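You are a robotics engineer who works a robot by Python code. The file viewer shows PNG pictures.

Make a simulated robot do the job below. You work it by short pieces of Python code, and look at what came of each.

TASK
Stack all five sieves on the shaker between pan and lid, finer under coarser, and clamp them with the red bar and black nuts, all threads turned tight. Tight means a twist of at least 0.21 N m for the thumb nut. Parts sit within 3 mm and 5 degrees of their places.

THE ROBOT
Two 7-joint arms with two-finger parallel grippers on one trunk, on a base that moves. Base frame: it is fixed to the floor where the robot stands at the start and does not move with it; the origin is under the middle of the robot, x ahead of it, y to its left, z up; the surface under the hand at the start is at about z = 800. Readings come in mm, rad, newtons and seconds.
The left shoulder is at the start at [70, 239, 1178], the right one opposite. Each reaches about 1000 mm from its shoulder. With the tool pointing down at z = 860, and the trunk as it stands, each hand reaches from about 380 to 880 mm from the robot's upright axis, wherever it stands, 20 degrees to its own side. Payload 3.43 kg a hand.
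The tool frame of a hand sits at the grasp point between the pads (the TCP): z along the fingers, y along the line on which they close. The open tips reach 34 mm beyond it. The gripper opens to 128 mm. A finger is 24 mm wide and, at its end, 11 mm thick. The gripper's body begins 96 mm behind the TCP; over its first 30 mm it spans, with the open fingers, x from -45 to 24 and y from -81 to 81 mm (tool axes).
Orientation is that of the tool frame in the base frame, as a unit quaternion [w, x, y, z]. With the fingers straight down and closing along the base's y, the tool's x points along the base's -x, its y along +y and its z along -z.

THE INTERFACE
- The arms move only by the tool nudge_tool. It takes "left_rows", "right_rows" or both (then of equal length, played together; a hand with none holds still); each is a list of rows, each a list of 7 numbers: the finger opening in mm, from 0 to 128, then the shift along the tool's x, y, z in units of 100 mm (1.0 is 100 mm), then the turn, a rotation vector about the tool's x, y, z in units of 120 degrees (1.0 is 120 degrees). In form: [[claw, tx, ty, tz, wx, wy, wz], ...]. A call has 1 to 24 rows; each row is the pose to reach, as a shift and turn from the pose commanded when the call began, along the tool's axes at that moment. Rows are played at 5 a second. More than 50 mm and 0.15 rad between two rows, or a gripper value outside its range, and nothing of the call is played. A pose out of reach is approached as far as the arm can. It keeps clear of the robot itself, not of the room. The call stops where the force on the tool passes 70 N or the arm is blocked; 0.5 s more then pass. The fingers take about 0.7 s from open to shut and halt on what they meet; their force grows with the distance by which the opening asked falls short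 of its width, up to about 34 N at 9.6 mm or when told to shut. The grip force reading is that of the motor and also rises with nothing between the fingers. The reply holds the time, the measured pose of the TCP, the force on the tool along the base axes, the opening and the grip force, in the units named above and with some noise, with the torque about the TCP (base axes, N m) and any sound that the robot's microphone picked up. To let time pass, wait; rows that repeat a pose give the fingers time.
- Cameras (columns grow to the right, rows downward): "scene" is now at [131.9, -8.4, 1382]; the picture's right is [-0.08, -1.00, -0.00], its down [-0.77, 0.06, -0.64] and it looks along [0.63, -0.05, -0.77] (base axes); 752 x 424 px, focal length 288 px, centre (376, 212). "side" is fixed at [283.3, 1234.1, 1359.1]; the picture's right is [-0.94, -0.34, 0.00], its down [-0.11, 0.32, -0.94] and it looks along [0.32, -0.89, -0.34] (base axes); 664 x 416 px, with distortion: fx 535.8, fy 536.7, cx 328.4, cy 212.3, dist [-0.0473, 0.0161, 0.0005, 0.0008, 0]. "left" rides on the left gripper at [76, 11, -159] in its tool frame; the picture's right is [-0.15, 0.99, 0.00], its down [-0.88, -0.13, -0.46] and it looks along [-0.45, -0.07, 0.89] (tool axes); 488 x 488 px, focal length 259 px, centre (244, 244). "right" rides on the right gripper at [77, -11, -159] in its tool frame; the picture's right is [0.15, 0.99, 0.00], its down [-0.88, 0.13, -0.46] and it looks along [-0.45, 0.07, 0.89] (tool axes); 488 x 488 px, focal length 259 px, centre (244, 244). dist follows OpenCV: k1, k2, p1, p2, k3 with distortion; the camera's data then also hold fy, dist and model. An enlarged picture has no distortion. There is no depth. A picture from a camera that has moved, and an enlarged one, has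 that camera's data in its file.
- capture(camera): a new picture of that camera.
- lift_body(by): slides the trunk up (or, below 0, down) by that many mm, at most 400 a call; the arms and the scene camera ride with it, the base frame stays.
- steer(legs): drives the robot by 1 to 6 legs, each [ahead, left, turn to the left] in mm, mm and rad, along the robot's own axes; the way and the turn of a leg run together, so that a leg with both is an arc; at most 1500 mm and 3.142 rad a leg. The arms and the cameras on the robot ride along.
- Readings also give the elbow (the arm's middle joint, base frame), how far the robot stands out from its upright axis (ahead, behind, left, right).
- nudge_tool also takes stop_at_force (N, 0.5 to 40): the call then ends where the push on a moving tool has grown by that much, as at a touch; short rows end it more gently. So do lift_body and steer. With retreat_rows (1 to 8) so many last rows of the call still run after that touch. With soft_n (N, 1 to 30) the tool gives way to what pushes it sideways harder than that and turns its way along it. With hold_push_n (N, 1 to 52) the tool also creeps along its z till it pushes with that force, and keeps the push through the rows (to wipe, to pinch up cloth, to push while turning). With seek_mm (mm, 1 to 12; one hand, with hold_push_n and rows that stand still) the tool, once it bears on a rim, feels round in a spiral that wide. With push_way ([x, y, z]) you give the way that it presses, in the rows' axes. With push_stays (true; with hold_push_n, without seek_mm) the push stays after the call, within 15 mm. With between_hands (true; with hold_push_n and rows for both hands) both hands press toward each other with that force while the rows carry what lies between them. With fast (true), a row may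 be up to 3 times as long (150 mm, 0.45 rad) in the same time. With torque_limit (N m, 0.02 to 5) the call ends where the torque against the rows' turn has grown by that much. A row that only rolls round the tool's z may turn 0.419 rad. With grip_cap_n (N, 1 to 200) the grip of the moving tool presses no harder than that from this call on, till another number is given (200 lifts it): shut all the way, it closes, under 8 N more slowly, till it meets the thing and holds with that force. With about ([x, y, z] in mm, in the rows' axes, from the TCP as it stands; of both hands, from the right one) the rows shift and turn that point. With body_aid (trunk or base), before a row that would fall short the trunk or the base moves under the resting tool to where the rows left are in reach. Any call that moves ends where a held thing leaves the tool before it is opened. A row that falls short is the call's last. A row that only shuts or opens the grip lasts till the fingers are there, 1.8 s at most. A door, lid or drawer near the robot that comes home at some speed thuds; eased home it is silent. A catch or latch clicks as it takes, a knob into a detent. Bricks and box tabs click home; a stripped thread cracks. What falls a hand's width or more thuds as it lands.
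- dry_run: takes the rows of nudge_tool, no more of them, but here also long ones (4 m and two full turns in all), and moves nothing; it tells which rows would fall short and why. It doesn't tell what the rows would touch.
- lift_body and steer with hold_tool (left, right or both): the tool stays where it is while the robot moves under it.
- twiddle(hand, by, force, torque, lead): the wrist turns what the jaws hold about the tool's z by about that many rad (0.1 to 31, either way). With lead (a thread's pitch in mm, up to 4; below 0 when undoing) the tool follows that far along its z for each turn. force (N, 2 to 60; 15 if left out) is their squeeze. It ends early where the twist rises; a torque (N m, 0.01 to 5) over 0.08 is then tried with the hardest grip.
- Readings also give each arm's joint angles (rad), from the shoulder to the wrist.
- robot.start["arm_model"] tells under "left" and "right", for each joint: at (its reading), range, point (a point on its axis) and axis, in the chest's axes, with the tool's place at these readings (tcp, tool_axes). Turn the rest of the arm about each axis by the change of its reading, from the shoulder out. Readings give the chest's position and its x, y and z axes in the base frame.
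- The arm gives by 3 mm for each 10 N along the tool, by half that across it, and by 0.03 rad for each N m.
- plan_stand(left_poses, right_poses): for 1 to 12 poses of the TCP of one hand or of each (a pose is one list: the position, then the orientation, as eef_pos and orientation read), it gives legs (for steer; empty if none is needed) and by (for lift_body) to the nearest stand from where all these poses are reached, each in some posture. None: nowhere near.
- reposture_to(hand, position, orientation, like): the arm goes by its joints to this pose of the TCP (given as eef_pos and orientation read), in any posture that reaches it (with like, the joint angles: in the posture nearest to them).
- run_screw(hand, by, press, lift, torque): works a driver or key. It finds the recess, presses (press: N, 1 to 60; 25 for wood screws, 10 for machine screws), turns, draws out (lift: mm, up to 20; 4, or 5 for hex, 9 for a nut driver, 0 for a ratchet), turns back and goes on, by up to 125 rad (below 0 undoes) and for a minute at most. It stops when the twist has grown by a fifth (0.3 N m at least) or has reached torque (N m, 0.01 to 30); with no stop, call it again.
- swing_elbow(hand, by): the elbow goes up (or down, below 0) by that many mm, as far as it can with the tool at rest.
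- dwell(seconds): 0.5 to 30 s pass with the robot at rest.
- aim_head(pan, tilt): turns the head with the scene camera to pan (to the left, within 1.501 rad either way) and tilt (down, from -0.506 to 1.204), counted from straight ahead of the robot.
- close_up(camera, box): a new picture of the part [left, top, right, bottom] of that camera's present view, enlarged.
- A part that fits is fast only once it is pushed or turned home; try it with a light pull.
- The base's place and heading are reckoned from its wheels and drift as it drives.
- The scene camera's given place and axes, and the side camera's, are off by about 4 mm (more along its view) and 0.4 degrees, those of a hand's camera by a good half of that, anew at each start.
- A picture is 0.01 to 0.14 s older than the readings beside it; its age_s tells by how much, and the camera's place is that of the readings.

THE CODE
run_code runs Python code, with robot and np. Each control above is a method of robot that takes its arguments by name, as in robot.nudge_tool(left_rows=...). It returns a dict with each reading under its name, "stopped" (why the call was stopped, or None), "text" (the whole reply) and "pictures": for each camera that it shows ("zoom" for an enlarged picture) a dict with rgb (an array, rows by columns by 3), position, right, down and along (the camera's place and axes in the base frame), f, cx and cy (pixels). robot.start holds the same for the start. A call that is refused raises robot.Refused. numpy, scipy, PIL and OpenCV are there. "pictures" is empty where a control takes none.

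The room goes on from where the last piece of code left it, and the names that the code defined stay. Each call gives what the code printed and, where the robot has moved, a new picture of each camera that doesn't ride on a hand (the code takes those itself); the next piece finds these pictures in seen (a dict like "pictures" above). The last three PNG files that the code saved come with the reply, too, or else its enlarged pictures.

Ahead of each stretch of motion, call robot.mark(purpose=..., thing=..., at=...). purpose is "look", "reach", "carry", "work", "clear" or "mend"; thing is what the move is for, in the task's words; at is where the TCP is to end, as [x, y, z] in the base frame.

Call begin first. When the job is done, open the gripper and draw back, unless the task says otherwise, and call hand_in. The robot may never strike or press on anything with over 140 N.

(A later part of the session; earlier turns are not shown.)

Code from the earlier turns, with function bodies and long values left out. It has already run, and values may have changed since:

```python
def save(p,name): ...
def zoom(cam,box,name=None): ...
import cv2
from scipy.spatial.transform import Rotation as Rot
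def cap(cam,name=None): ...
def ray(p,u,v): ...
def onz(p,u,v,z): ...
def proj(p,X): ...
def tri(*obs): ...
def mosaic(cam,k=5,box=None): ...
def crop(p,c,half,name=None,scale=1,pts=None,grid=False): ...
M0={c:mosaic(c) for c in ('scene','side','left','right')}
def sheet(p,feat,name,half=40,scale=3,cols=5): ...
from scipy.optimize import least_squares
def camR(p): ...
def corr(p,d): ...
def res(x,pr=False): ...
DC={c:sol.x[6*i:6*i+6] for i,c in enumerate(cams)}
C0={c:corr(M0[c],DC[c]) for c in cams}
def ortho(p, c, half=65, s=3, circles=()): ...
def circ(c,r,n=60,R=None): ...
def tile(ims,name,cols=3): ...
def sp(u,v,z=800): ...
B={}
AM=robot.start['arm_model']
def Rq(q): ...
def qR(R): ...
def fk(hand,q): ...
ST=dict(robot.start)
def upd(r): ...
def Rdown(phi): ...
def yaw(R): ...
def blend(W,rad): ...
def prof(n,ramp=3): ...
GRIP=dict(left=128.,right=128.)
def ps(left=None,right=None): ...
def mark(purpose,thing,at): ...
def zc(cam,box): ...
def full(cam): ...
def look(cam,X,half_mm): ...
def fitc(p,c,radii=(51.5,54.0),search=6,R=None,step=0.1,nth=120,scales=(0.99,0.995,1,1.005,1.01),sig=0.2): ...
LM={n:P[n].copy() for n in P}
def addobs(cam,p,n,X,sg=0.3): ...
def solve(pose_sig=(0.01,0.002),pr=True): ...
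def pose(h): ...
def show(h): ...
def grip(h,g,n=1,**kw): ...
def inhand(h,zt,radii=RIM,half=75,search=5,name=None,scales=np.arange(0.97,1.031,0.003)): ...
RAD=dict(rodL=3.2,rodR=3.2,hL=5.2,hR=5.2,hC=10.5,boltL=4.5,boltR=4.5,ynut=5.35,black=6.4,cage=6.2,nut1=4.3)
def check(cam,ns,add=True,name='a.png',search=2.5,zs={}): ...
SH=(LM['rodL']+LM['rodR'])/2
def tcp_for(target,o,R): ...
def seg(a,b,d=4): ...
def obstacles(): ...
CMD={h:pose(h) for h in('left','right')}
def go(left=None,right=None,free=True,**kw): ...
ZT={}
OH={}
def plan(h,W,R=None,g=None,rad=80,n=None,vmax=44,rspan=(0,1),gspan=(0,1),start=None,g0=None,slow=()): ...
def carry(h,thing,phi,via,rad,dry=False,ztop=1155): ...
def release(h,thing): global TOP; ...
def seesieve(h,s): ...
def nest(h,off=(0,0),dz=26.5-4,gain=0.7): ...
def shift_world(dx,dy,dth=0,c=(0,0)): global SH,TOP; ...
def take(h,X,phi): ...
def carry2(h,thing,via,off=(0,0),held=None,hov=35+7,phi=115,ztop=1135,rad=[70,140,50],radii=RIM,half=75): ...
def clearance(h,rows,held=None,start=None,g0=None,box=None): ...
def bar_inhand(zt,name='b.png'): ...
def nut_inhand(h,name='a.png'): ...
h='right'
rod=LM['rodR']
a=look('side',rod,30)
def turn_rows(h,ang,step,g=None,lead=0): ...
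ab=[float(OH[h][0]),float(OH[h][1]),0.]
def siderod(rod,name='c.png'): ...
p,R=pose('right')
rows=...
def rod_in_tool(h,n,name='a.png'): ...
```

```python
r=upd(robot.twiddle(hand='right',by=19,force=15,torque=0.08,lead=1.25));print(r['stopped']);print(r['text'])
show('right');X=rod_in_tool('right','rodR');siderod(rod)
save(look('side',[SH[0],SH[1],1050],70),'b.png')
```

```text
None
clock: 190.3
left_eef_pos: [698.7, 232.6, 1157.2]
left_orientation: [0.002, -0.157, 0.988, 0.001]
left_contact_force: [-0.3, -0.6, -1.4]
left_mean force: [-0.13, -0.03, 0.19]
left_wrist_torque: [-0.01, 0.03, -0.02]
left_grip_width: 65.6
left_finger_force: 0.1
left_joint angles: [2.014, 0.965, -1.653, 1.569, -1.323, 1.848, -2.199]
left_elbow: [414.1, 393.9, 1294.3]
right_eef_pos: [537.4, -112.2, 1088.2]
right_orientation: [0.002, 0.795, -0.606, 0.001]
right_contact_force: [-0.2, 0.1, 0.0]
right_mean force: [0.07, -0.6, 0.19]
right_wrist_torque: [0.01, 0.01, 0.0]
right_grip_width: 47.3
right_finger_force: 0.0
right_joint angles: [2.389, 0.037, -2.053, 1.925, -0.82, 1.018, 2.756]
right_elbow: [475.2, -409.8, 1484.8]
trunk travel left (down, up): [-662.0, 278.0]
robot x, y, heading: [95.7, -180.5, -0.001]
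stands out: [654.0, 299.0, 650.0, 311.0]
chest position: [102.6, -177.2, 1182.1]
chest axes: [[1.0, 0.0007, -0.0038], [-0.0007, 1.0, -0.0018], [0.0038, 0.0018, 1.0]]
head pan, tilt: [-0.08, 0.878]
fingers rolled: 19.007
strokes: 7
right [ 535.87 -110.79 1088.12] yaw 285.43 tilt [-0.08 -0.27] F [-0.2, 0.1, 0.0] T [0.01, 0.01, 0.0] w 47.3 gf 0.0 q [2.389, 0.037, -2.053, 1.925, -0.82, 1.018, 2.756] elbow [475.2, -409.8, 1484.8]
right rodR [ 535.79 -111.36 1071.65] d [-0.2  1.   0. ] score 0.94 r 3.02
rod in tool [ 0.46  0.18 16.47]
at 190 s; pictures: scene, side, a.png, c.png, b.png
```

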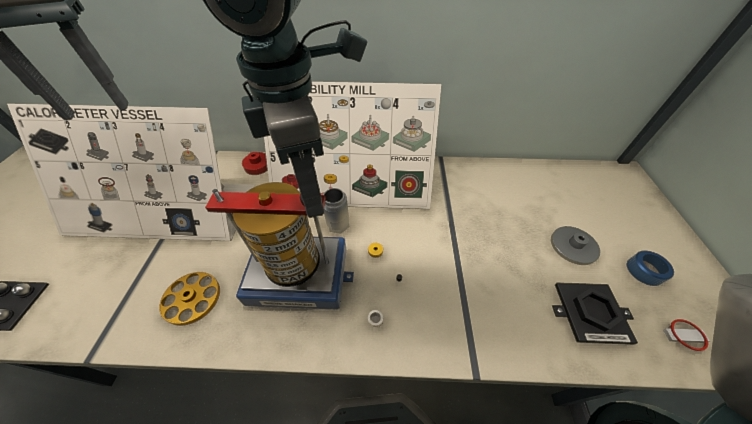

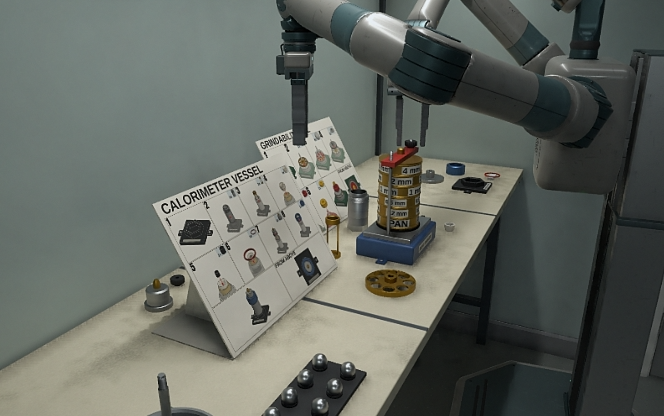

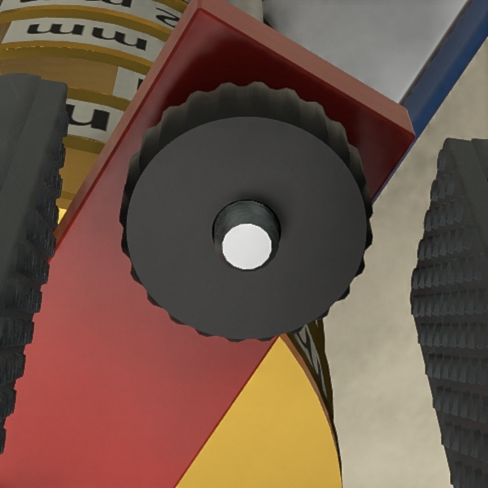

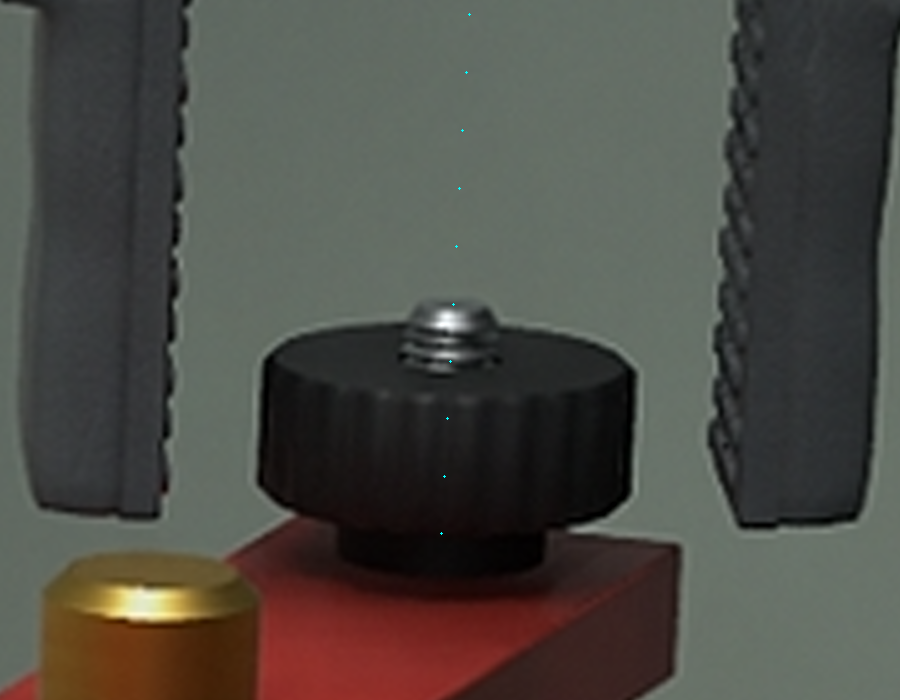

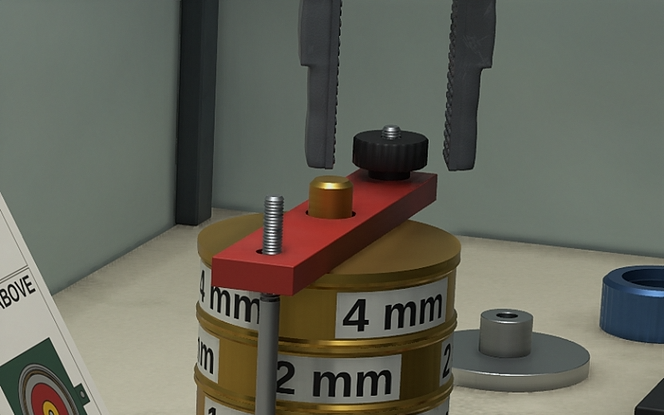

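```python
sc=C0['scene']
print('left leg foot',onz(sc,375/.45,798/.45,0),'right leg foot',onz(sc,1315/.45,835/.45,0))
def ik_family(h,base,zc,tcp,phi,seeds=25):
    Rb=Rot.from_rotvec([0,0,base[2]]).as_matrix();c=np.array([base[0],base[1],zc])+Rb@[5,0,0]
    pt=Rb.T@(np.array(tcp)-c);Rt=Rb.T@Rdown(phi);rg=np.array(AM[h]['range']);out=[]
    q=np.array(ST[h+'_joint angles'])
    for q3 in np.linspace(-1.3,-2.5,7):
        def f(x):
            p,R,_,_=fk(h,x);return np.r_[(p-pt)/100,Rot.from_matrix(Rt.T@R).as_rotvec(),x[2]-q3]
        s_=least_squares(f,np.clip(q,rg[:,0]+.01,rg[:,1]-.01),bounds=(rg[:,0],rg[:,1]))
        if s_.cost<1e-5:
            pts=fk(h,s_.x)[2]@Rb.T+c;out.append((s_.x,pts))
    return out
edge=seg(B['caloTL'],B['caloTR']);n2=LM['nut2'];print(n2)
from scipy.spatial.distance import cdist
for base,zc in (((170,180,-0.436),1400),((140,150,-0.436),1380),((200,100,-0.3),1380)):
    print(base,zc)
    for tcp,phi in (([n2[0],n2[1],840],173),([n2[0],n2[1],1130],173),([554,30,1090],200),([536,-112,1090],200)):
        for x,pts in ik_family('left',base,zc,tcp,phi)[::2]:
            print('  ',tcp[1:],x,'elbow',pts[3],'fore axis-edge %.0f'%cdist(seg(pts[4],pts[5]),edge).min())
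```

```text
left leg foot [538.2  882.57   0.  ] right leg foot [ 316.76 -917.84    0.  ]
[960.6 335.4 818.5]
(170, 180, -0.436) 1400
   [np.float64(335.40000000000003), 840] [ 0.94  0.76 -1.3   1.   -1.86  1.18 -2.6 ] elbow [ 699.    501.17 1211.84] fore axis-edge 67
   [np.float64(335.40000000000003), 840] [ 1.12  0.77 -1.7   1.   -1.61  1.02 -2.57] elbow [ 719.65  494.2  1252.33] fore axis-edge 88
   [np.float64(335.40000000000003), 840] [ 1.29  0.73 -2.1   1.   -1.34  0.86 -2.59] elbow [ 738.24  473.25 1290.3 ] fore axis-edge 104
   [np.float64(335.40000000000003), 840] [ 1.43  0.63 -2.5   1.   -0.97  0.69 -2.69] elbow [ 753.54  436.47 1323.56] fore axis-edge 115
   [np.float64(335.40000000000003), 1130] [ 1.34  0.98 -1.3   1.42 -1.71  1.63 -2.41] elbow [ 714.27  566.5  1349.33] fore axis-edge 288
   [np.float64(335.40000000000003), 1130] [ 1.59  0.99 -1.7   1.42 -1.54  1.46 -2.4 ] elbow [ 717.16  567.49 1401.15] fore axis-edge 316
   [np.float64(335.40000000000003), 1130] [ 1.83  0.95 -2.1   1.42 -1.37  1.29 -2.43] elbow [ 719.41  555.46 1454.12] fore axis-edge 329
   [np.float64(335.40000000000003), 1130] [ 2.03  0.83 -2.5   1.42 -1.13  1.08 -2.5 ] elbow [ 720.89  524.62 1511.27] fore axis-edge 329
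   [30, 1090] [ 1.1   0.32 -1.3   2.21 -1.87  1.92 -0.58] elbow [ 721.41  304.5  1220.96] fore axis-edge 219
   [30, 1090] [ 1.47  0.34 -1.7   2.21 -1.74  1.5  -0.48] elbow [ 757.77  298.3  1356.05] fore axis-edge 292
   [30, 1090] [ 1.84  0.22 -2.1   2.21 -1.63  1.04 -0.42] elbow [ 739.18  255.45 1497.16] fore axis-edge 357
   [30, 1090] [ 2.18 -0.09 -2.5   2.21 -1.45  0.47 -0.45] elbow [ 639.31  163.27 1624.95] fore axis-edge 364
   [-112, 1090] [ 1.12  0.01 -1.3   1.82 -1.96  1.92 -0.67] elbow [ 677.87  177.38 1223.35] fore axis-edge 237
   [-112, 1090] [ 1.5   0.03 -1.7   1.82 -1.67  1.46 -0.56] elbow [ 716.32  171.42 1365.55] fore axis-edge 311
   [-112, 1090] [ 1.87 -0.1  -2.1   1.82 -1.37  0.97 -0.58] elbow [ 678.43  133.36 1510.17] fore axis-edge 409
(140, 150, -0.436) 1380
   [np.float64(335.40000000000003), 840] [ 0.99  0.76 -1.3   0.88 -1.8   1.2  -2.73] elbow [ 677.08  466.96 1205.14] fore axis-edge 62
   [np.float64(335.40000000000003), 840] [ 1.15  0.77 -1.7   0.88 -1.54  1.05 -2.71] elbow [ 693.88  461.46 1241.35] fore axis-edge 80
   [np.float64(335.40000000000003), 840] [ 1.3   0.73 -2.1   0.88 -1.24  0.91 -2.74] elbow [ 709.43  443.49 1275.01] fore axis-edge 95
   [np.float64(335.40000000000003), 840] [ 1.43  0.65 -2.5   0.88 -0.86  0.77 -2.85] elbow [ 722.67  411.93 1303.83] fore axis-edge 107
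   [np.float64(335.40000000000003), 1130] [ 1.39  0.98 -1.3   1.28 -1.7   1.66 -2.54] elbow [ 687.39  533.09 1340.76] fore axis-edge 284
   [np.float64(335.40000000000003), 1130] [ 1.62  0.99 -1.7   1.28 -1.52  1.5  -2.53] elbow [ 688.44  534.79 1389.16] fore axis-edge 311
   [np.float64(335.40000000000003), 1130] [ 1.84  0.94 -2.1   1.28 -1.32  1.33 -2.56] elbow [ 689.46  524.05 1438.5 ] fore axis-edge 326
   [np.float64(335.40000000000003), 1130] [ 2.03  0.84 -2.5   1.28 -1.08  1.15 -2.64] elbow [ 690.44  496.06 1490.78] fore axis-edge 329
   [30, 1090] [ 1.18  0.43 -1.3   2.24 -1.79  1.87 -0.62] elbow [ 709.98  316.   1234.99] fore axis-edge 232
   [30, 1090] [ 1.53  0.45 -1.7   2.24 -1.69  1.48 -0.56] elbow [ 734.71  313.85 1360.38] fore axis-edge 302
   [30, 1090] [ 1.88  0.34 -2.1   2.24 -1.59  1.07 -0.53] elbow [ 717.07  277.   1489.73] fore axis-edge 358
   [30, 1090] [ 2.2   0.06 -2.5   2.24 -1.43  0.54 -0.57] elbow [ 636.22  190.66 1612.07] fore axis-edge 364
   [-112, 1090] [ 1.19  0.1  -1.3   1.88 -1.88  1.89 -0.68] elbow [ 675.87  180.28 1228.96] fore axis-edge 241
   [-112, 1090] [ 1.55  0.13 -1.7   1.88 -1.63  1.45 -0.6 ] elbow [ 704.6   178.28 1367.48] fore axis-edge 315
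   [-112, 1090] [ 1.9   0.01 -2.1   1.88 -1.37  0.99 -0.63] elbow [ 667.01  142.43 1506.3 ] fore axis-edge 409
   [-112, 1090] [ 2.24 -0.29 -2.5   1.88 -0.76  0.49 -1.03] elbow [ 547.53   68.88 1611.57] fore axis-edge 430
(200, 100, -0.3) 1380
   [np.float64(335.40000000000003), 840] [ 0.96  0.76 -1.3   1.07 -1.88  1.23 -2.66] elbow [ 684.89  488.33 1198.32] fore axis-edge 60
   [np.float64(335.40000000000003), 840] [ 1.15  0.77 -1.7   1.07 -1.65  1.06 -2.62] elbow [ 706.65  484.31 1242.46] fore axis-edge 82
   [np.float64(335.40000000000003), 840] [ 1.33  0.73 -2.1   1.07 -1.38  0.89 -2.63] elbow [ 727.96  465.16 1284.36] fore axis-edge 100
   [np.float64(335.40000000000003), 840] [ 1.48  0.62 -2.5   1.07 -1.03  0.7  -2.73] elbow [ 747.89  428.32 1321.96] fore axis-edge 113
   [np.float64(335.40000000000003), 1130] [ 1.38  0.95 -1.3   1.44 -1.7   1.67 -2.5 ] elbow [ 696.3   544.28 1336.42] fore axis-edge 281
   [np.float64(335.40000000000003), 1130] [ 1.62  0.96 -1.7   1.44 -1.53  1.49 -2.49] elbow [ 697.45  546.36 1390.73] fore axis-edge 312
   [np.float64(335.40000000000003), 1130] [ 1.86  0.91 -2.1   1.44 -1.35  1.31 -2.52] elbow [ 699.21  534.38 1446.29] fore axis-edge 327
   [np.float64(335.40000000000003), 1130] [ 2.06  0.79 -2.5   1.44 -1.11  1.1  -2.6 ] elbow [ 701.9   502.39 1505.83] fore axis-edge 329
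   [30, 1090] [ 1.11  0.31 -1.3   2.38 -1.8   1.96 -0.53] elbow [ 730.71  291.48 1204.31] fore axis-edge 207
   [30, 1090] [ 1.51  0.33 -1.7   2.38 -1.72  1.51 -0.44] elbow [ 767.39  291.23 1351.15] fore axis-edge 288
   [30, 1090] [ 1.9   0.2  -2.1   2.38 -1.66  1.02 -0.38] elbow [ 745.2   244.46 1504.51] fore axis-edge 358
   [30, 1090] [ 2.29 -0.16 -2.5   2.38 -1.63  0.38 -0.31] elbow [ 630.61  130.14 1639.87] fore axis-edge 364
   [-112, 1090] [ 1.1  -0.02 -1.3   2.02 -1.91  2.01 -0.59] elbow [ 694.33  155.99 1193.51] fore axis-edge 220
   [-112, 1090] [ 1.54  0.01 -1.7   2.02 -1.65  1.47 -0.47] elbow [ 739.8   155.42 1362.87] fore axis-edge 307
   [-112, 1090] [ 1.98 -0.15 -2.1   2.02 -1.39  0.88 -0.5 ] elbow [ 685.33  107.83 1535.25] fore axis-edge 419
at 190 s; pictures: none, as the robot has not moved
```

```python
cur=full('scene');ims=[]
ex=np.array([np.cos(np.radians(-6.95)),np.sin(np.radians(-6.95)),0]);ey=np.array([-ex[1],ex[0],0]);c0=np.array([846.,-1049,0])
def enh(im):
    g=cv2.GaussianBlur(im.mean(2),(0,0),2.5);lo,hi=np.percentile(g[g>60],[3,85]);return np.repeat(np.clip((g-lo)/(hi-lo)*255,0,255)[...,None],3,2).astype(np.uint8)
for p_,half,scl in ((C0['scene'],250,1),(C0['side'],250,1),(look('scene',c0+[0,0,950],200),200,1.25)):
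    q=crop(p_,c0+[0,0,950],half,None,scl);im=enh(q['rgb'])
    for d,col in ((0,(255,0,0)),(30,(0,255,0)),(60,(0,128,255))):
        for u,v in proj(q,[c0+ex*d-ey*d+[0,0,z] for z in range(800,1200,50)]): cv2.circle(im,(int(u),int(v)),2,col,-1)
    ims.append(im)
tile(ims,'a.png')
print((LM['nut2']-c0)@ex)
```

```text
Traceback (most recent call last):
  File "code64", line 6, in <module>
    for p_,half,scl in ((C0['scene'],250,1),(C0['side'],250,1),(look('scene',c0+[0,0,950],200),200,1.25)):
                                                                ~~~~^^^^^^^^^^^^^^^^^^^^^^^^^^
  File "code18", line 14, in look
    return zc(cam,[u-w,v-h,u+w,v+h])
TypeError: 'int' object is not callable
at 190 s; pictures: none, as the robot has not moved
```

```python
def zc(cam,box):
    p=zoom(cam,[float(v) for v in box]);p['cx']-=0.5;p['cy']-=0.5
    p['raw']={k_:p[k_] for k_ in('position','right','down','along')}
    return corr(p,DC[cam])
ims=[]
for p_,half,scl in ((C0['scene'],250,1),(C0['side'],250,1),(look('scene',c0+[0,0,950],200),200,1.25)):
    q=crop(p_,c0+[0,0,950],half,None,scl);im=enh(q['rgb'])
    for d,col in ((0,(255,0,0)),(30,(0,255,0)),(60,(0,128,255))):
        for u,v in proj(q,[c0+ex*d-ey*d+[0,0,z] for z in range(800,1200,50)]): cv2.circle(im,(int(u),int(v)),2,col,-1)
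    ims.append(im)
tile(ims,'a.png')
print((LM['nut2']-c0)@ex)
```

```text
-53.75880963461688
at 190 s; pictures: a.png
```

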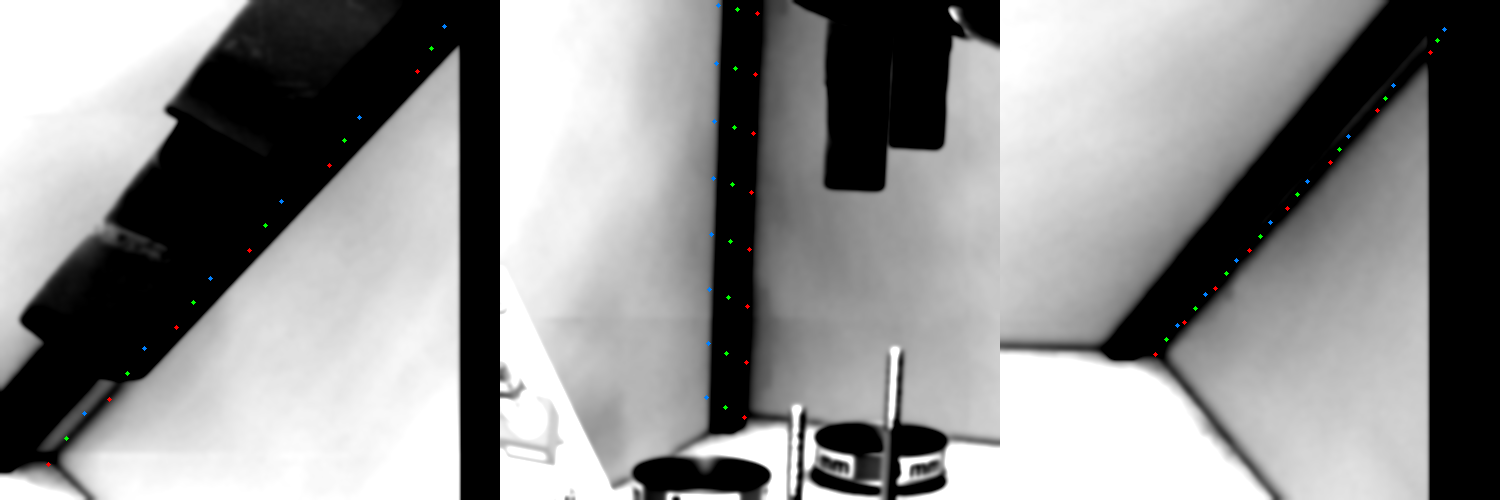

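```python
def wallimg(p,d,a0=60,a1=1500,z0=820,z1=1180,st=2):
    A,Zz=np.meshgrid(np.arange(a1,a0,-st),np.arange(z1,z0,-st));X=c0+ex*d+A[...,None]*ey+Zz[...,None]*np.array([0,0,1.])
    uv=proj(p,X.reshape(-1,3)).reshape(*A.shape,2).astype(np.float32)
    im=cv2.remap(p['bl'],uv[...,0],uv[...,1],cv2.INTER_LINEAR)
    m=((im[...,1]>im[...,0]+2.5)&(im.mean(2)>75)&(im.mean(2)<150)).astype(np.uint8);m=cv2.erode(m,np.ones((13,13),np.uint8)).astype(np.float32)
    g=np.log(im.mean(2)+1);f=lambda s:cv2.GaussianBlur(g*m,(0,0),s)/(cv2.GaussianBlur(m,(0,0),s)+1e-6)
    return np.clip(f(2)-f(9),-0.01,0.01)*m,m,im
pa=corr(M0['scene'],DC['scene']);pb=corr(M0['side'],DC['side'])
for p_ in(pa,pb): p_['bl']=cv2.GaussianBlur(p_['rgb'].astype(np.float32),(0,0),1.5)
sc_=[]
for d in range(-20,200,5):
    a_,ma,_=wallimg(pa,d);b_,mb,_=wallimg(pb,d);m=ma*mb
    sc_.append((d,round(float((a_*b_*m).sum()/np.sqrt((a_*a_*m).sum()*(b_*b_*m).sum())),2)))
print(sc_);d=max(sc_,key=lambda t:t[1])[0]
tile([np.repeat((128+12000*wallimg(p_,d)[0])[...,None],3,2).astype(np.uint8) for p_ in(pa,pb)]+[wallimg(p_,d)[2].astype(np.uint8) for p_ in (pa,pb)],'a.png',1)
```

```text
[(-20, 0.32), (-15, 0.36), (-10, 0.43), (-5, 0.48), (0, 0.54), (5, 0.57), (10, 0.54), (15, 0.47), (20, 0.4), (25, 0.33), (30, 0.26), (35, 0.19), (40, 0.17), (45, 0.16), (50, 0.16), (55, 0.18), (60, 0.2), (65, 0.2), (70, 0.17), (75, 0.15), (80, 0.12), (85, 0.1), (90, 0.08), (95, 0.07), (100, 0.06), (105, 0.05), (110, 0.05), (115, 0.05), (120, 0.04), (125, 0.05), (130, 0.04), (135, 0.05), (140, 0.04), (145, 0.04), (150, 0.04), (155, 0.04), (160, 0.04), (165, 0.04), (170, 0.04), (175, 0.05), (180, 0.06), (185, 0.07), (190, 0.07), (195, 0.07)]
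at 190 s; pictures: a.png
```

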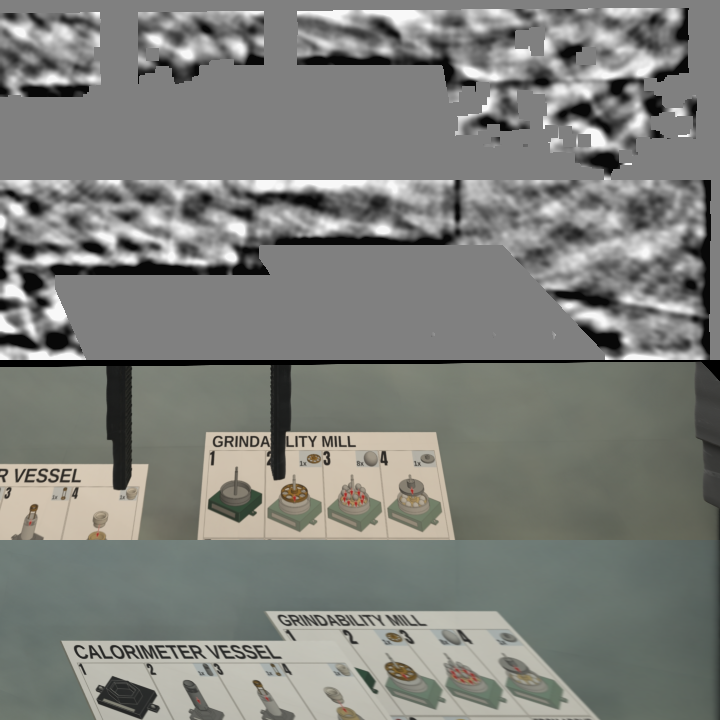

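```python
GRIP['right']=47.;CMD['right']=pose('right');p0=CMD['right'][0]
rows=plan('right',[[p0[0],p0[1],1140],[516,-580,1135]],225,g=47,rad=[40],start=CMD['right'],vmax=48,rspan=(0.12,1))
assert clearance('right',rows)>5
t_=robot.dry_run(right_rows=rows)['text'];assert t_.startswith('every'),t_
mark('clear','black nut',[516,-580,1135])
r=go(right=rows)
```

```text
clearance {'rods': (19.2, 0.0), 'calo': (279.7, 0.0), 'mill': (263.2, 0.0), 'stack': (16.7, 0.0), 'vessel': (158.8, 0.0), 'knob': (41.1, 0.0)} rows 14
Traceback (most recent call last):
  File "code67", line 5, in <module>
    t_=robot.dry_run(right_rows=rows)['text'];assert t_.startswith('every'),t_
                                                     ~~~~~~~~~~~~~^^^^^^^^^
AssertionError: right hand would fall short: row 11, 12, 13, 14 (row 11: joint 3, 7 at its end (1 is at the shoulder); short by 34.0 mm and 0.087 rad; another posture of the arm reaches the last pose; with body_aid the robot looks for a place from which the rows are in reach)
at 190 s; pictures: scene, side
```

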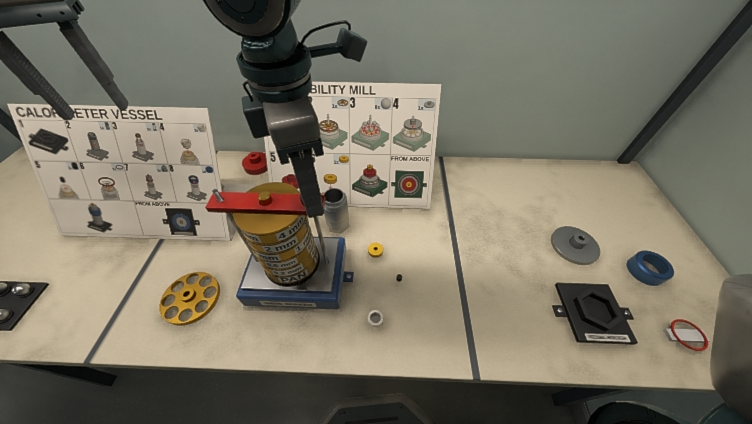

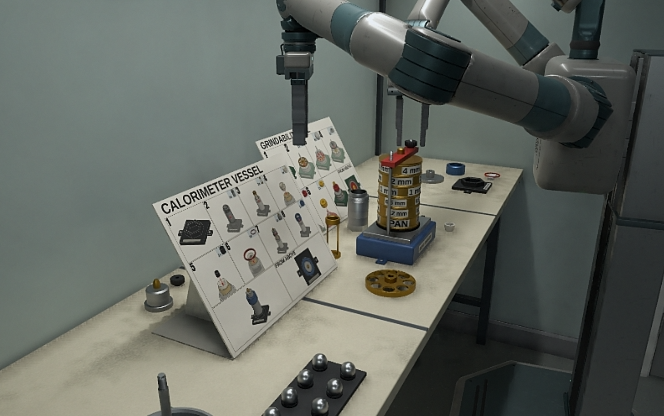

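```python
rows=plan('right',[[p0[0],p0[1],1140],[516,-580,1130]],340,g=47,rad=[40],start=CMD['right'],vmax=48,rspan=(0.12,1))
assert clearance('right',rows)>5
t_=robot.dry_run(right_rows=rows)['text'];assert t_.startswith('every'),t_
mark('clear','black nut',[516,-580,1130])
r=go(right=rows);assert not r['stopped']
n2=LM['nut2'];mark('reach','second black nut',[n2[0]-4,n2[1],840])
r=upd(robot.lift_body(by=210));print(r['stopped'],r['chest position'],r['left_eef_pos'],r['right_eef_pos'],r['stands out']);assert not r['stopped']
r=upd(robot.steer(legs=[[-8,359,-0.436]]));print(r['text'])
for h in CMD: CMD[h]=pose(h)
cap('left','a.png');
```

```text
clearance {'rods': (19.2, 0.0), 'calo': (279.7, 0.0), 'mill': (263.2, 0.0), 'stack': (16.7, 0.0), 'vessel': (158.8, 0.0), 'knob': (41.1, 0.0)} rows 14
t 194.3 stopped: None chest [101.6, -181.3, 1181.8] []
right [ 517.27 -581.23 1126.33] yaw 340.01 tilt [0.13 0.33] F [0.6, -0.1, -0.5] T [0.02, 0.01, -0.01] w 47.3 gf 0.1 q [2.524, 1.25, -2.133, 2.175, -1.147, 1.702, 1.223] elbow [272.7, -817.1, 1303.4]
   track err [ 1.27 -1.23 -3.67]
None [103.1, -181.1, 1391.2] [698.1, 232.2, 1366.5] [516.7, -581.1, 1334.8] [654.0, 299.0, 648.0, 718.0]
clock: 199.8
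left_eef_pos: [881.5, 274.2, 1370.7]
left_orientation: [0.003, 0.062, 0.998, 0.002]
left_contact_force: [0.2, -0.5, 0.1]
left_wrist_torque: [0.02, -0.02, 0.0]
left_grip_width: 65.6
left_finger_force: 0.0
left_joint angles: [2.011, 0.965, -1.651, 1.566, -1.325, 1.848, -2.204]
left_elbow: [695.1, 544.7, 1507.2]
right_eef_pos: [373.7, -385.9, 1335.0]
right_orientation: [-0.004, 0.923, -0.384, 0.001]
right_contact_force: [0.0, -0.6, -1.0]
right_wrist_torque: [0.05, -0.05, 0.03]
right_grip_width: 47.3
right_finger_force: 0.0
right_joint angles: [2.529, 1.25, -2.138, 2.175, -1.145, 1.702, 1.223]
right_elbow: [54.9, -495.1, 1514.8]
trunk travel left (down, up): [-872.0, 68.0]
robot x, y, heading: [166.4, 159.6, -0.433]
stands out: [654.0, 299.0, 645.0, 721.0]
chest position: [167.1, 153.8, 1391.2]
chest axes: [[0.9062, -0.4229, -0.0033], [0.4229, 0.9062, 0.0023], [0.002, -0.0034, 1.0]]
head pan, tilt: [-0.08, 0.878]
at 200 s; pictures: scene, side, a.png
```

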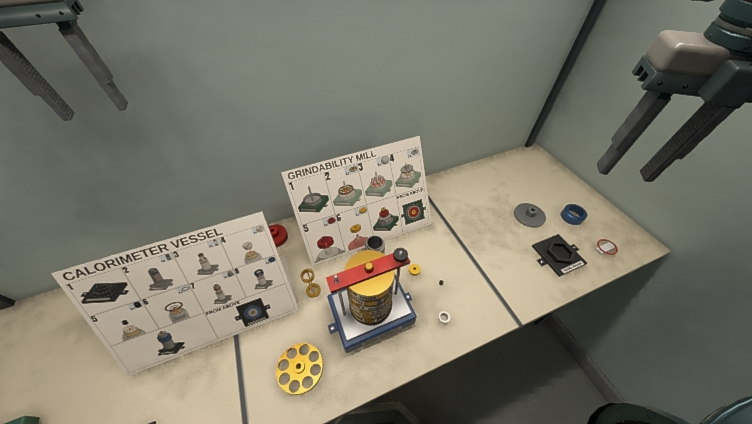

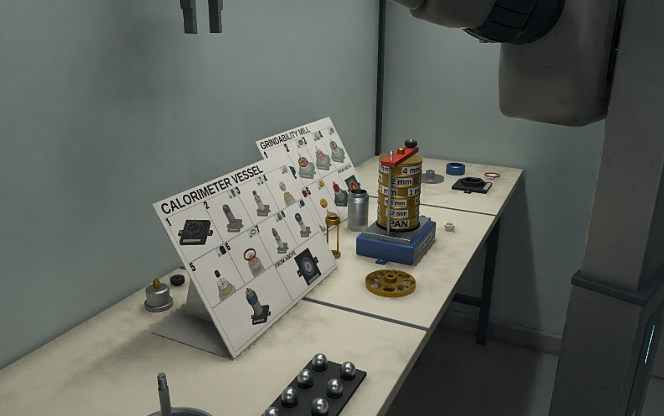

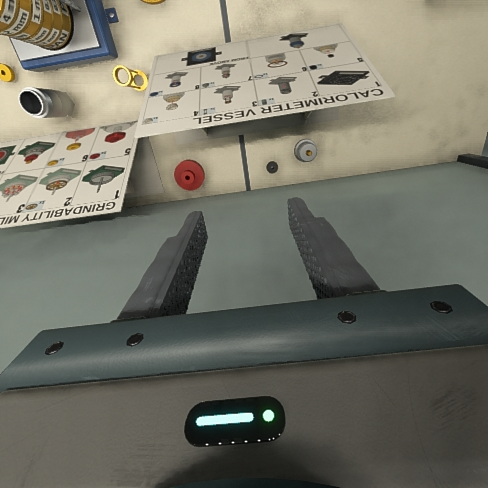

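```python
RAD['cage']=6.8;RAD['ynut']=5.25
ns=['rodL','rodR','ynut','cage','knob']
o1=check('scene',ns,add=False,name='b.png',search=10)
o2=check('left',['nut2','ynut'],add=False,name='c.png',search=10)
a=look('left',[900,330,900],170);save(a,'a.png')
```

```text
scene rodL [ 552.59   28.28 1071.54] d [-1.2 -2.2  0. ] score 0.92 r 3.02
scene rodR [ 534.49 -114.56 1071.65] d [-1.5 -2.2  0. ] score 0.94 r 3.05
scene ynut [ 587.91 -218.79  818.25] d [-2.1 -2.3  0. ] score 0.92 r 5.25
scene cage [509.93 176.03 824.5 ] d [-0.7 -2.1  0. ] score 0.93 r 6.87
scene knob [ 545.1  -43.2 1062.5] d [-1.5 -2.5  0. ] score 0.92 r 7.05
left nut2 [960.6 336.3 818.5] d [0.  0.9 0. ] score 0.16 r 4.04
left ynut [ 591.21 -213.89  818.25] d [1.2 2.6 0. ] score 0.25 r 5.99
at 200 s; pictures: b.png, c.png, a.png
```

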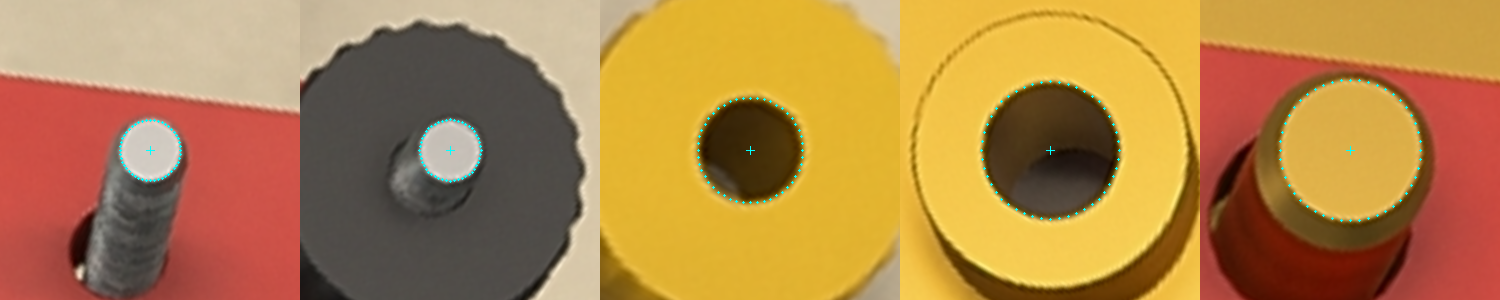

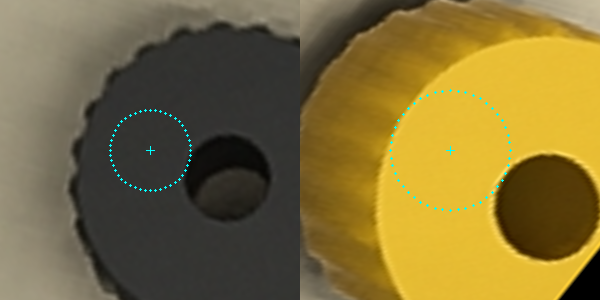

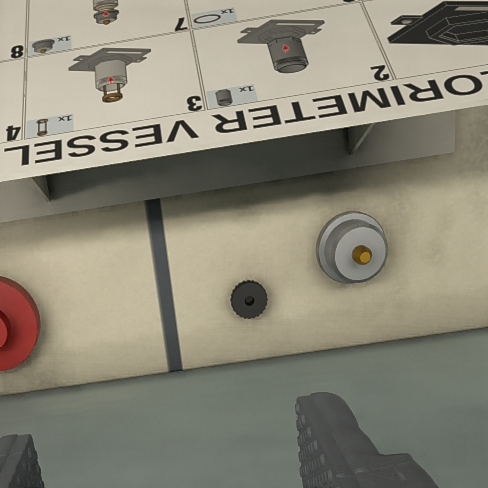

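```python
shift_world(-1.4,-2.2,-0.003,c=(545,-41))
e1,e2=onz(a,60,386,800.7),onz(a,488,325,800.7);nn=onz(a,249.5,300.5,818.5);u_=(e2-e1)/np.linalg.norm(e2-e1);print('nut to table edge',np.cross(u_,nn-e1)[2],nn)
b1,b2=onz(a,0,182,1066),onz(a,488,102,1066);u_=(b2-b1)/np.linalg.norm(b2-b1);print('nut to board edge',np.cross(u_,nn-b1)[2])
n2=LM['nut2'];print(n2)
def arm_pts(h):
    Rc=np.array(ST['chest axes']).T;return fk(h,ST[h+'_joint angles'])[2]@Rc.T+ST['chest position']
def forearm():
    pts=arm_pts('left');print('wrist',pts[5],'forearm axis to board edge %.0f'%cdist(seg(pts[4],pts[5]),seg(B['caloTL'],B['caloTR'])).min())
Rn2=Rdown(178)@Rot.from_rotvec([0,np.radians(-1.5),0]).as_matrix();print(Rn2[:,2])
g2=tcp_for(n2,[-4,0,21.7],Rn2);hv=g2-Rn2[:,2]*85+[-6,0,0]
rows=plan('left',[[hv[0]-3,hv[1],1150],hv],Rn2,g=54,rad=120,start=CMD['left'],vmax=46,rspan=(0,0.5),gspan=(0,0.3))
assert clearance('left',rows)>8
t_=robot.dry_run(left_rows=rows+plan('left',[g2],Rn2,start=CMD['left'],n=2)[-1:])['text'];assert t_.startswith('every'),t_
mark('reach','second black nut',g2)
r=go(left=rows);forearm()
X=check('left',['nut2'],add=False,name='b.png',search=6)['nut2'];cap('left','a.png');save(look('side',[900,330,1030],230),'c.png')
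```

```text
nut to table edge 56.156526388958355 [958.02 328.91 818.5 ]
nut to board edge -132.10827464785686
[960.33 331.95 818.5 ]
[ 0.03 -0.   -1.  ]
clearance {'rods': (409.9, 13.0), 'calo': (15.2, 13.0), 'mill': (238.8, 13.0), 'stack': (420.8, 13.0), 'vessel': (308.7, 13.0), 'knob': (464.2, 12.8)} rows 13
t 203.9 stopped: None chest [167.9, 157.3, 1390.9] []
left [950.31 334.07 924.2 ] yaw 177.78 tilt [ 1.25 -0.16] F [0.8, 0.7, -0.4] T [-0.03, 0.01, 0.02] w 55.4 gf 0.1 q [1.326, 0.937, -1.827, 1.283, -1.606, 1.077, -2.368] elbow [708.2, 527.2, 1316.8]
   track err [ 2.77  1.88 -0.85]
wrist [ 941.9   337.27 1160.36] forearm axis to board edge 143
left nut2 [960.23 330.55 818.5 ] d [-0.1 -1.4  0. ] score 0.74 r 4.39
at 204 s; pictures: scene, side, b.png, a.png, c.png
```

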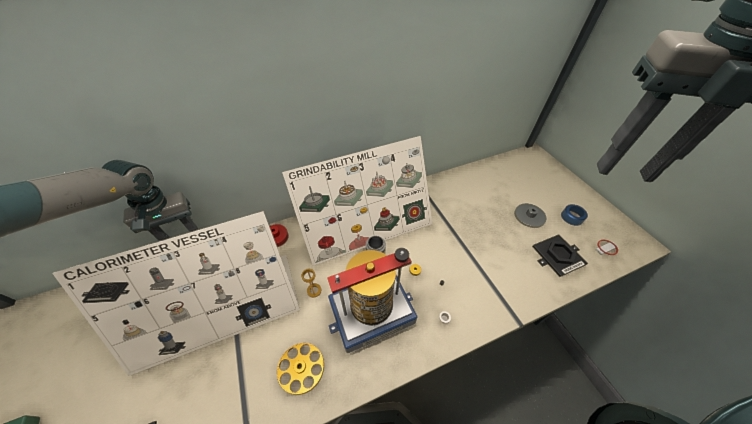

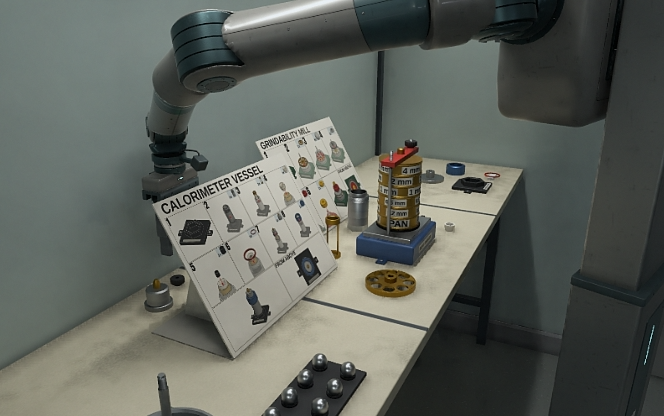

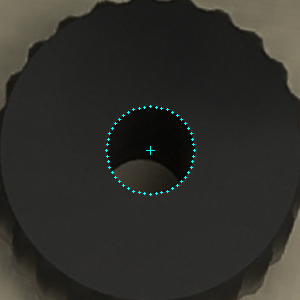

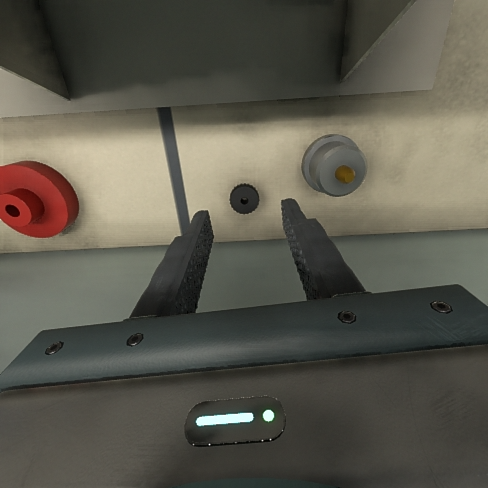

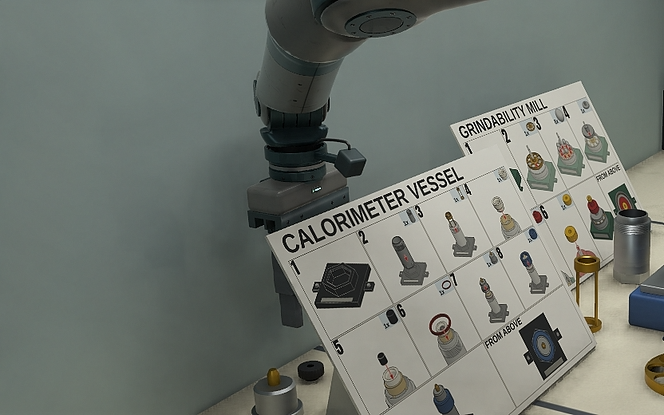

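```python
pm,Rm=pose('left');CMD['left']=(0.6*pm+0.4*CMD['left'][0],CMD['left'][1])
g2=tcp_for(X,[-3.5,0,22],Rn2)
r=go(left=plan('left',[g2],Rn2,g=50,start=CMD['left'],vmax=20),stop_at_force=6);forearm();assert not r['stopped']
ZT['left']=pose('left')[0][2]-818.5
o=inhand('left',ZT['left'],radii=(4.3,),half=22,search=8,name='b.png');assert abs(o[0])<7 and abs(o[1])<4
r=grip('left',18)
ZT['left']=pose('left')[0][2]-818.5
OH['left']=inhand('left',ZT['left'],radii=(4.3,),half=22,search=7,name='a.png')
Rgrasp=pose('left')[1]
```

```text
t 207.8 stopped: None chest [167.9, 157.3, 1390.9] []
left [955.81 332.58 840.7 ] yaw 177.75 tilt [ 1.43 -0.28] F [0.3, -0.6, 0.3] T [0.0, 0.01, 0.04] w 49.4 gf 0.1 q [1.18, 0.831, -1.806, 1.072, -1.578, 0.958, -2.464] elbow [714.0, 493.3, 1265.8]
wrist [ 947.99  337.03 1078.92] forearm axis to board edge 86
in hand [-2.3 -1.2 22.2] score 0.7 scale 1.000 world [958.61 331.18 818.57]
t 208.6 stopped: None chest [168.0, 157.3, 1390.9] []
left [956.05 332.56 840.41] yaw 177.76 tilt [ 1.37 -0.26] F [-0.1, -0.4, 0.1] T [-0.01, 0.0, 0.0] w 30.8 gf 33.7 q [1.18, 0.829, -1.806, 1.068, -1.578, 0.96, -2.466] elbow [713.6, 492.1, 1265.7]
in hand [-2.1  -0.2  21.91] score 0.66 scale 1.006 world [958.67 332.18 818.56]
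at 209 s; pictures: scene, side, b.png, a.png
```

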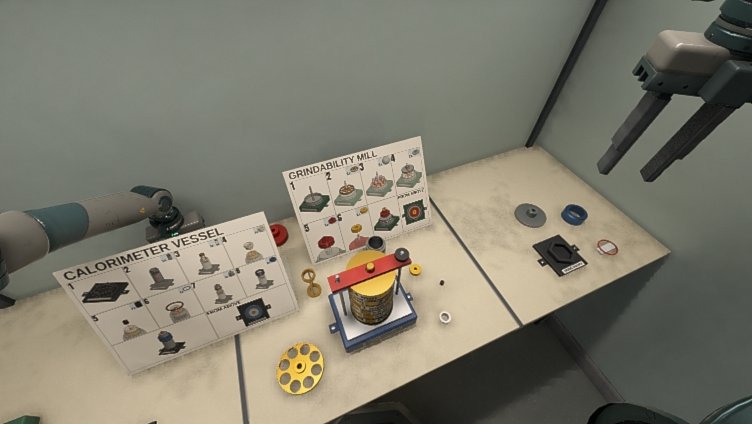

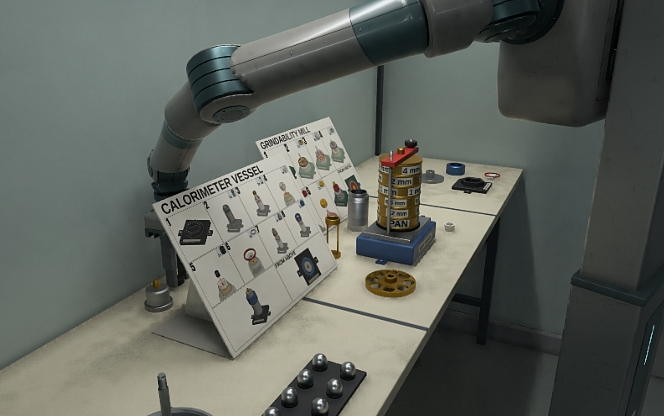

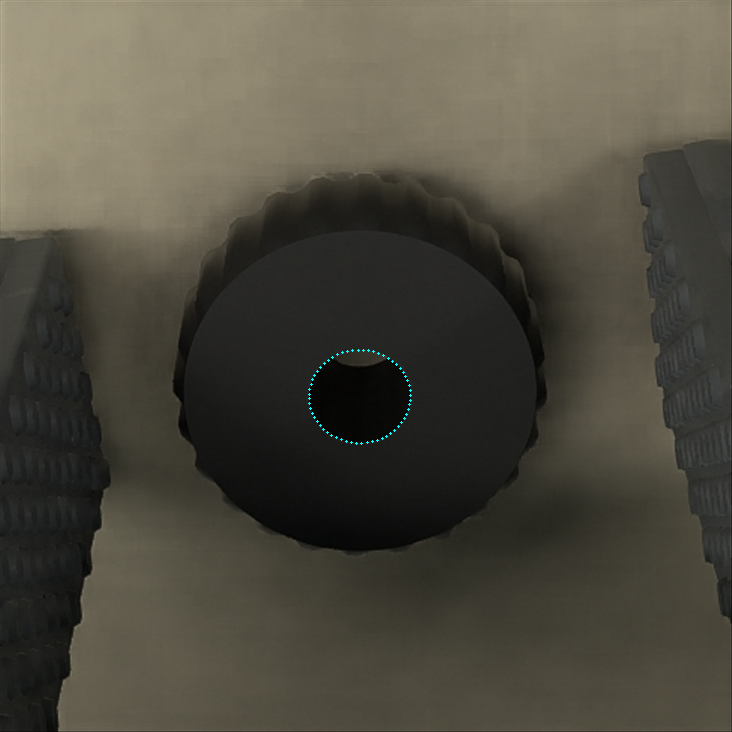

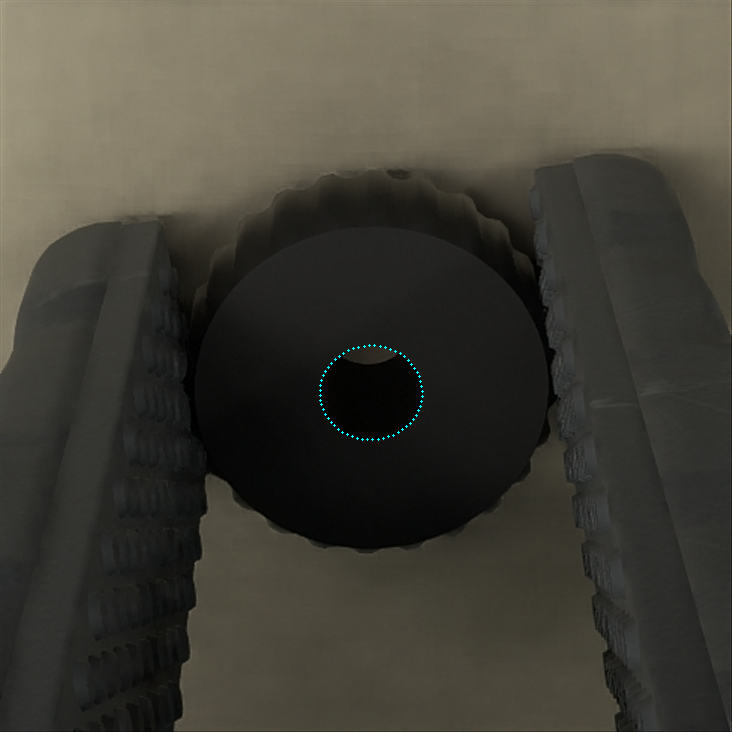

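```python
h='left';rod=LM['rodL'];Rn=Rdown(250)@Rot.from_rotvec([0,np.radians(-1.1),0]).as_matrix()
tg=tcp_for(rod+[0,0,17.3+6],OH[h],Rn);p0=CMD[h][0]
rows=plan(h,[[p0[0]-5,p0[1],1160],[tg[0],tg[1],1142],tg],Rn,rad=[90,25],start=CMD[h],vmax=49,rspan=(0.42,0.96),slow=[(tg,60,0.45)])
assert clearance(h,rows,held=(17.5,21,39.5,15))>0.5 and len(rows)<=24
t_=robot.dry_run(left_rows=rows)['text'];assert t_.startswith('every'),t_
mark('carry','second black nut',tg-[0,0,24])
r=go(left=rows)
OH[h]=inhand(h,ZT[h],radii=(4.3,),half=22,search=5,name='a.png')
k_=check('left',['rodR','knob'],add=False,name='b.png',search=4)
siderod(rod);print(rod)
```

```text
clearance {'rods': (3.6, 21.0), 'calo': (21.9, 1.9), 'mill': (190.0, 12.3), 'stack': (41.7, 21.0), 'vessel': (199.9, 21.0), 'knob': (51.0, 21.0)} rows 21
t 214.1 stopped: None chest [168.0, 155.0, 1391.0] []
left [ 550.77   27.95 1114.01] yaw 250.00 tilt [0.52 0.99] F [0.7, 0.1, -1.5] T [-0.02, 0.0, -0.01] w 30.8 gf 33.8 q [1.616, 0.377, -1.752, 2.281, -1.642, 1.435, 0.422] elbow [752.0, 288.2, 1405.2]
   track err [-0.78  1.99 -2.69]
in hand [-2.1  -0.2  21.91] score 0.82 scale 1.003 world [ 551.88   30.23 1092.15]
left rodR [ 534.58 -116.03 1071.65] d [ 0.2 -1.5  0. ] score 0.51 r 2.93
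left knob [ 545.1  -44.5 1062.5] d [-0.1 -1.6  0. ] score 0.9 r 7.05
[ 552.61   28.25 1071.54]
at 214 s; pictures: scene, side, a.png, b.png, c.png
```

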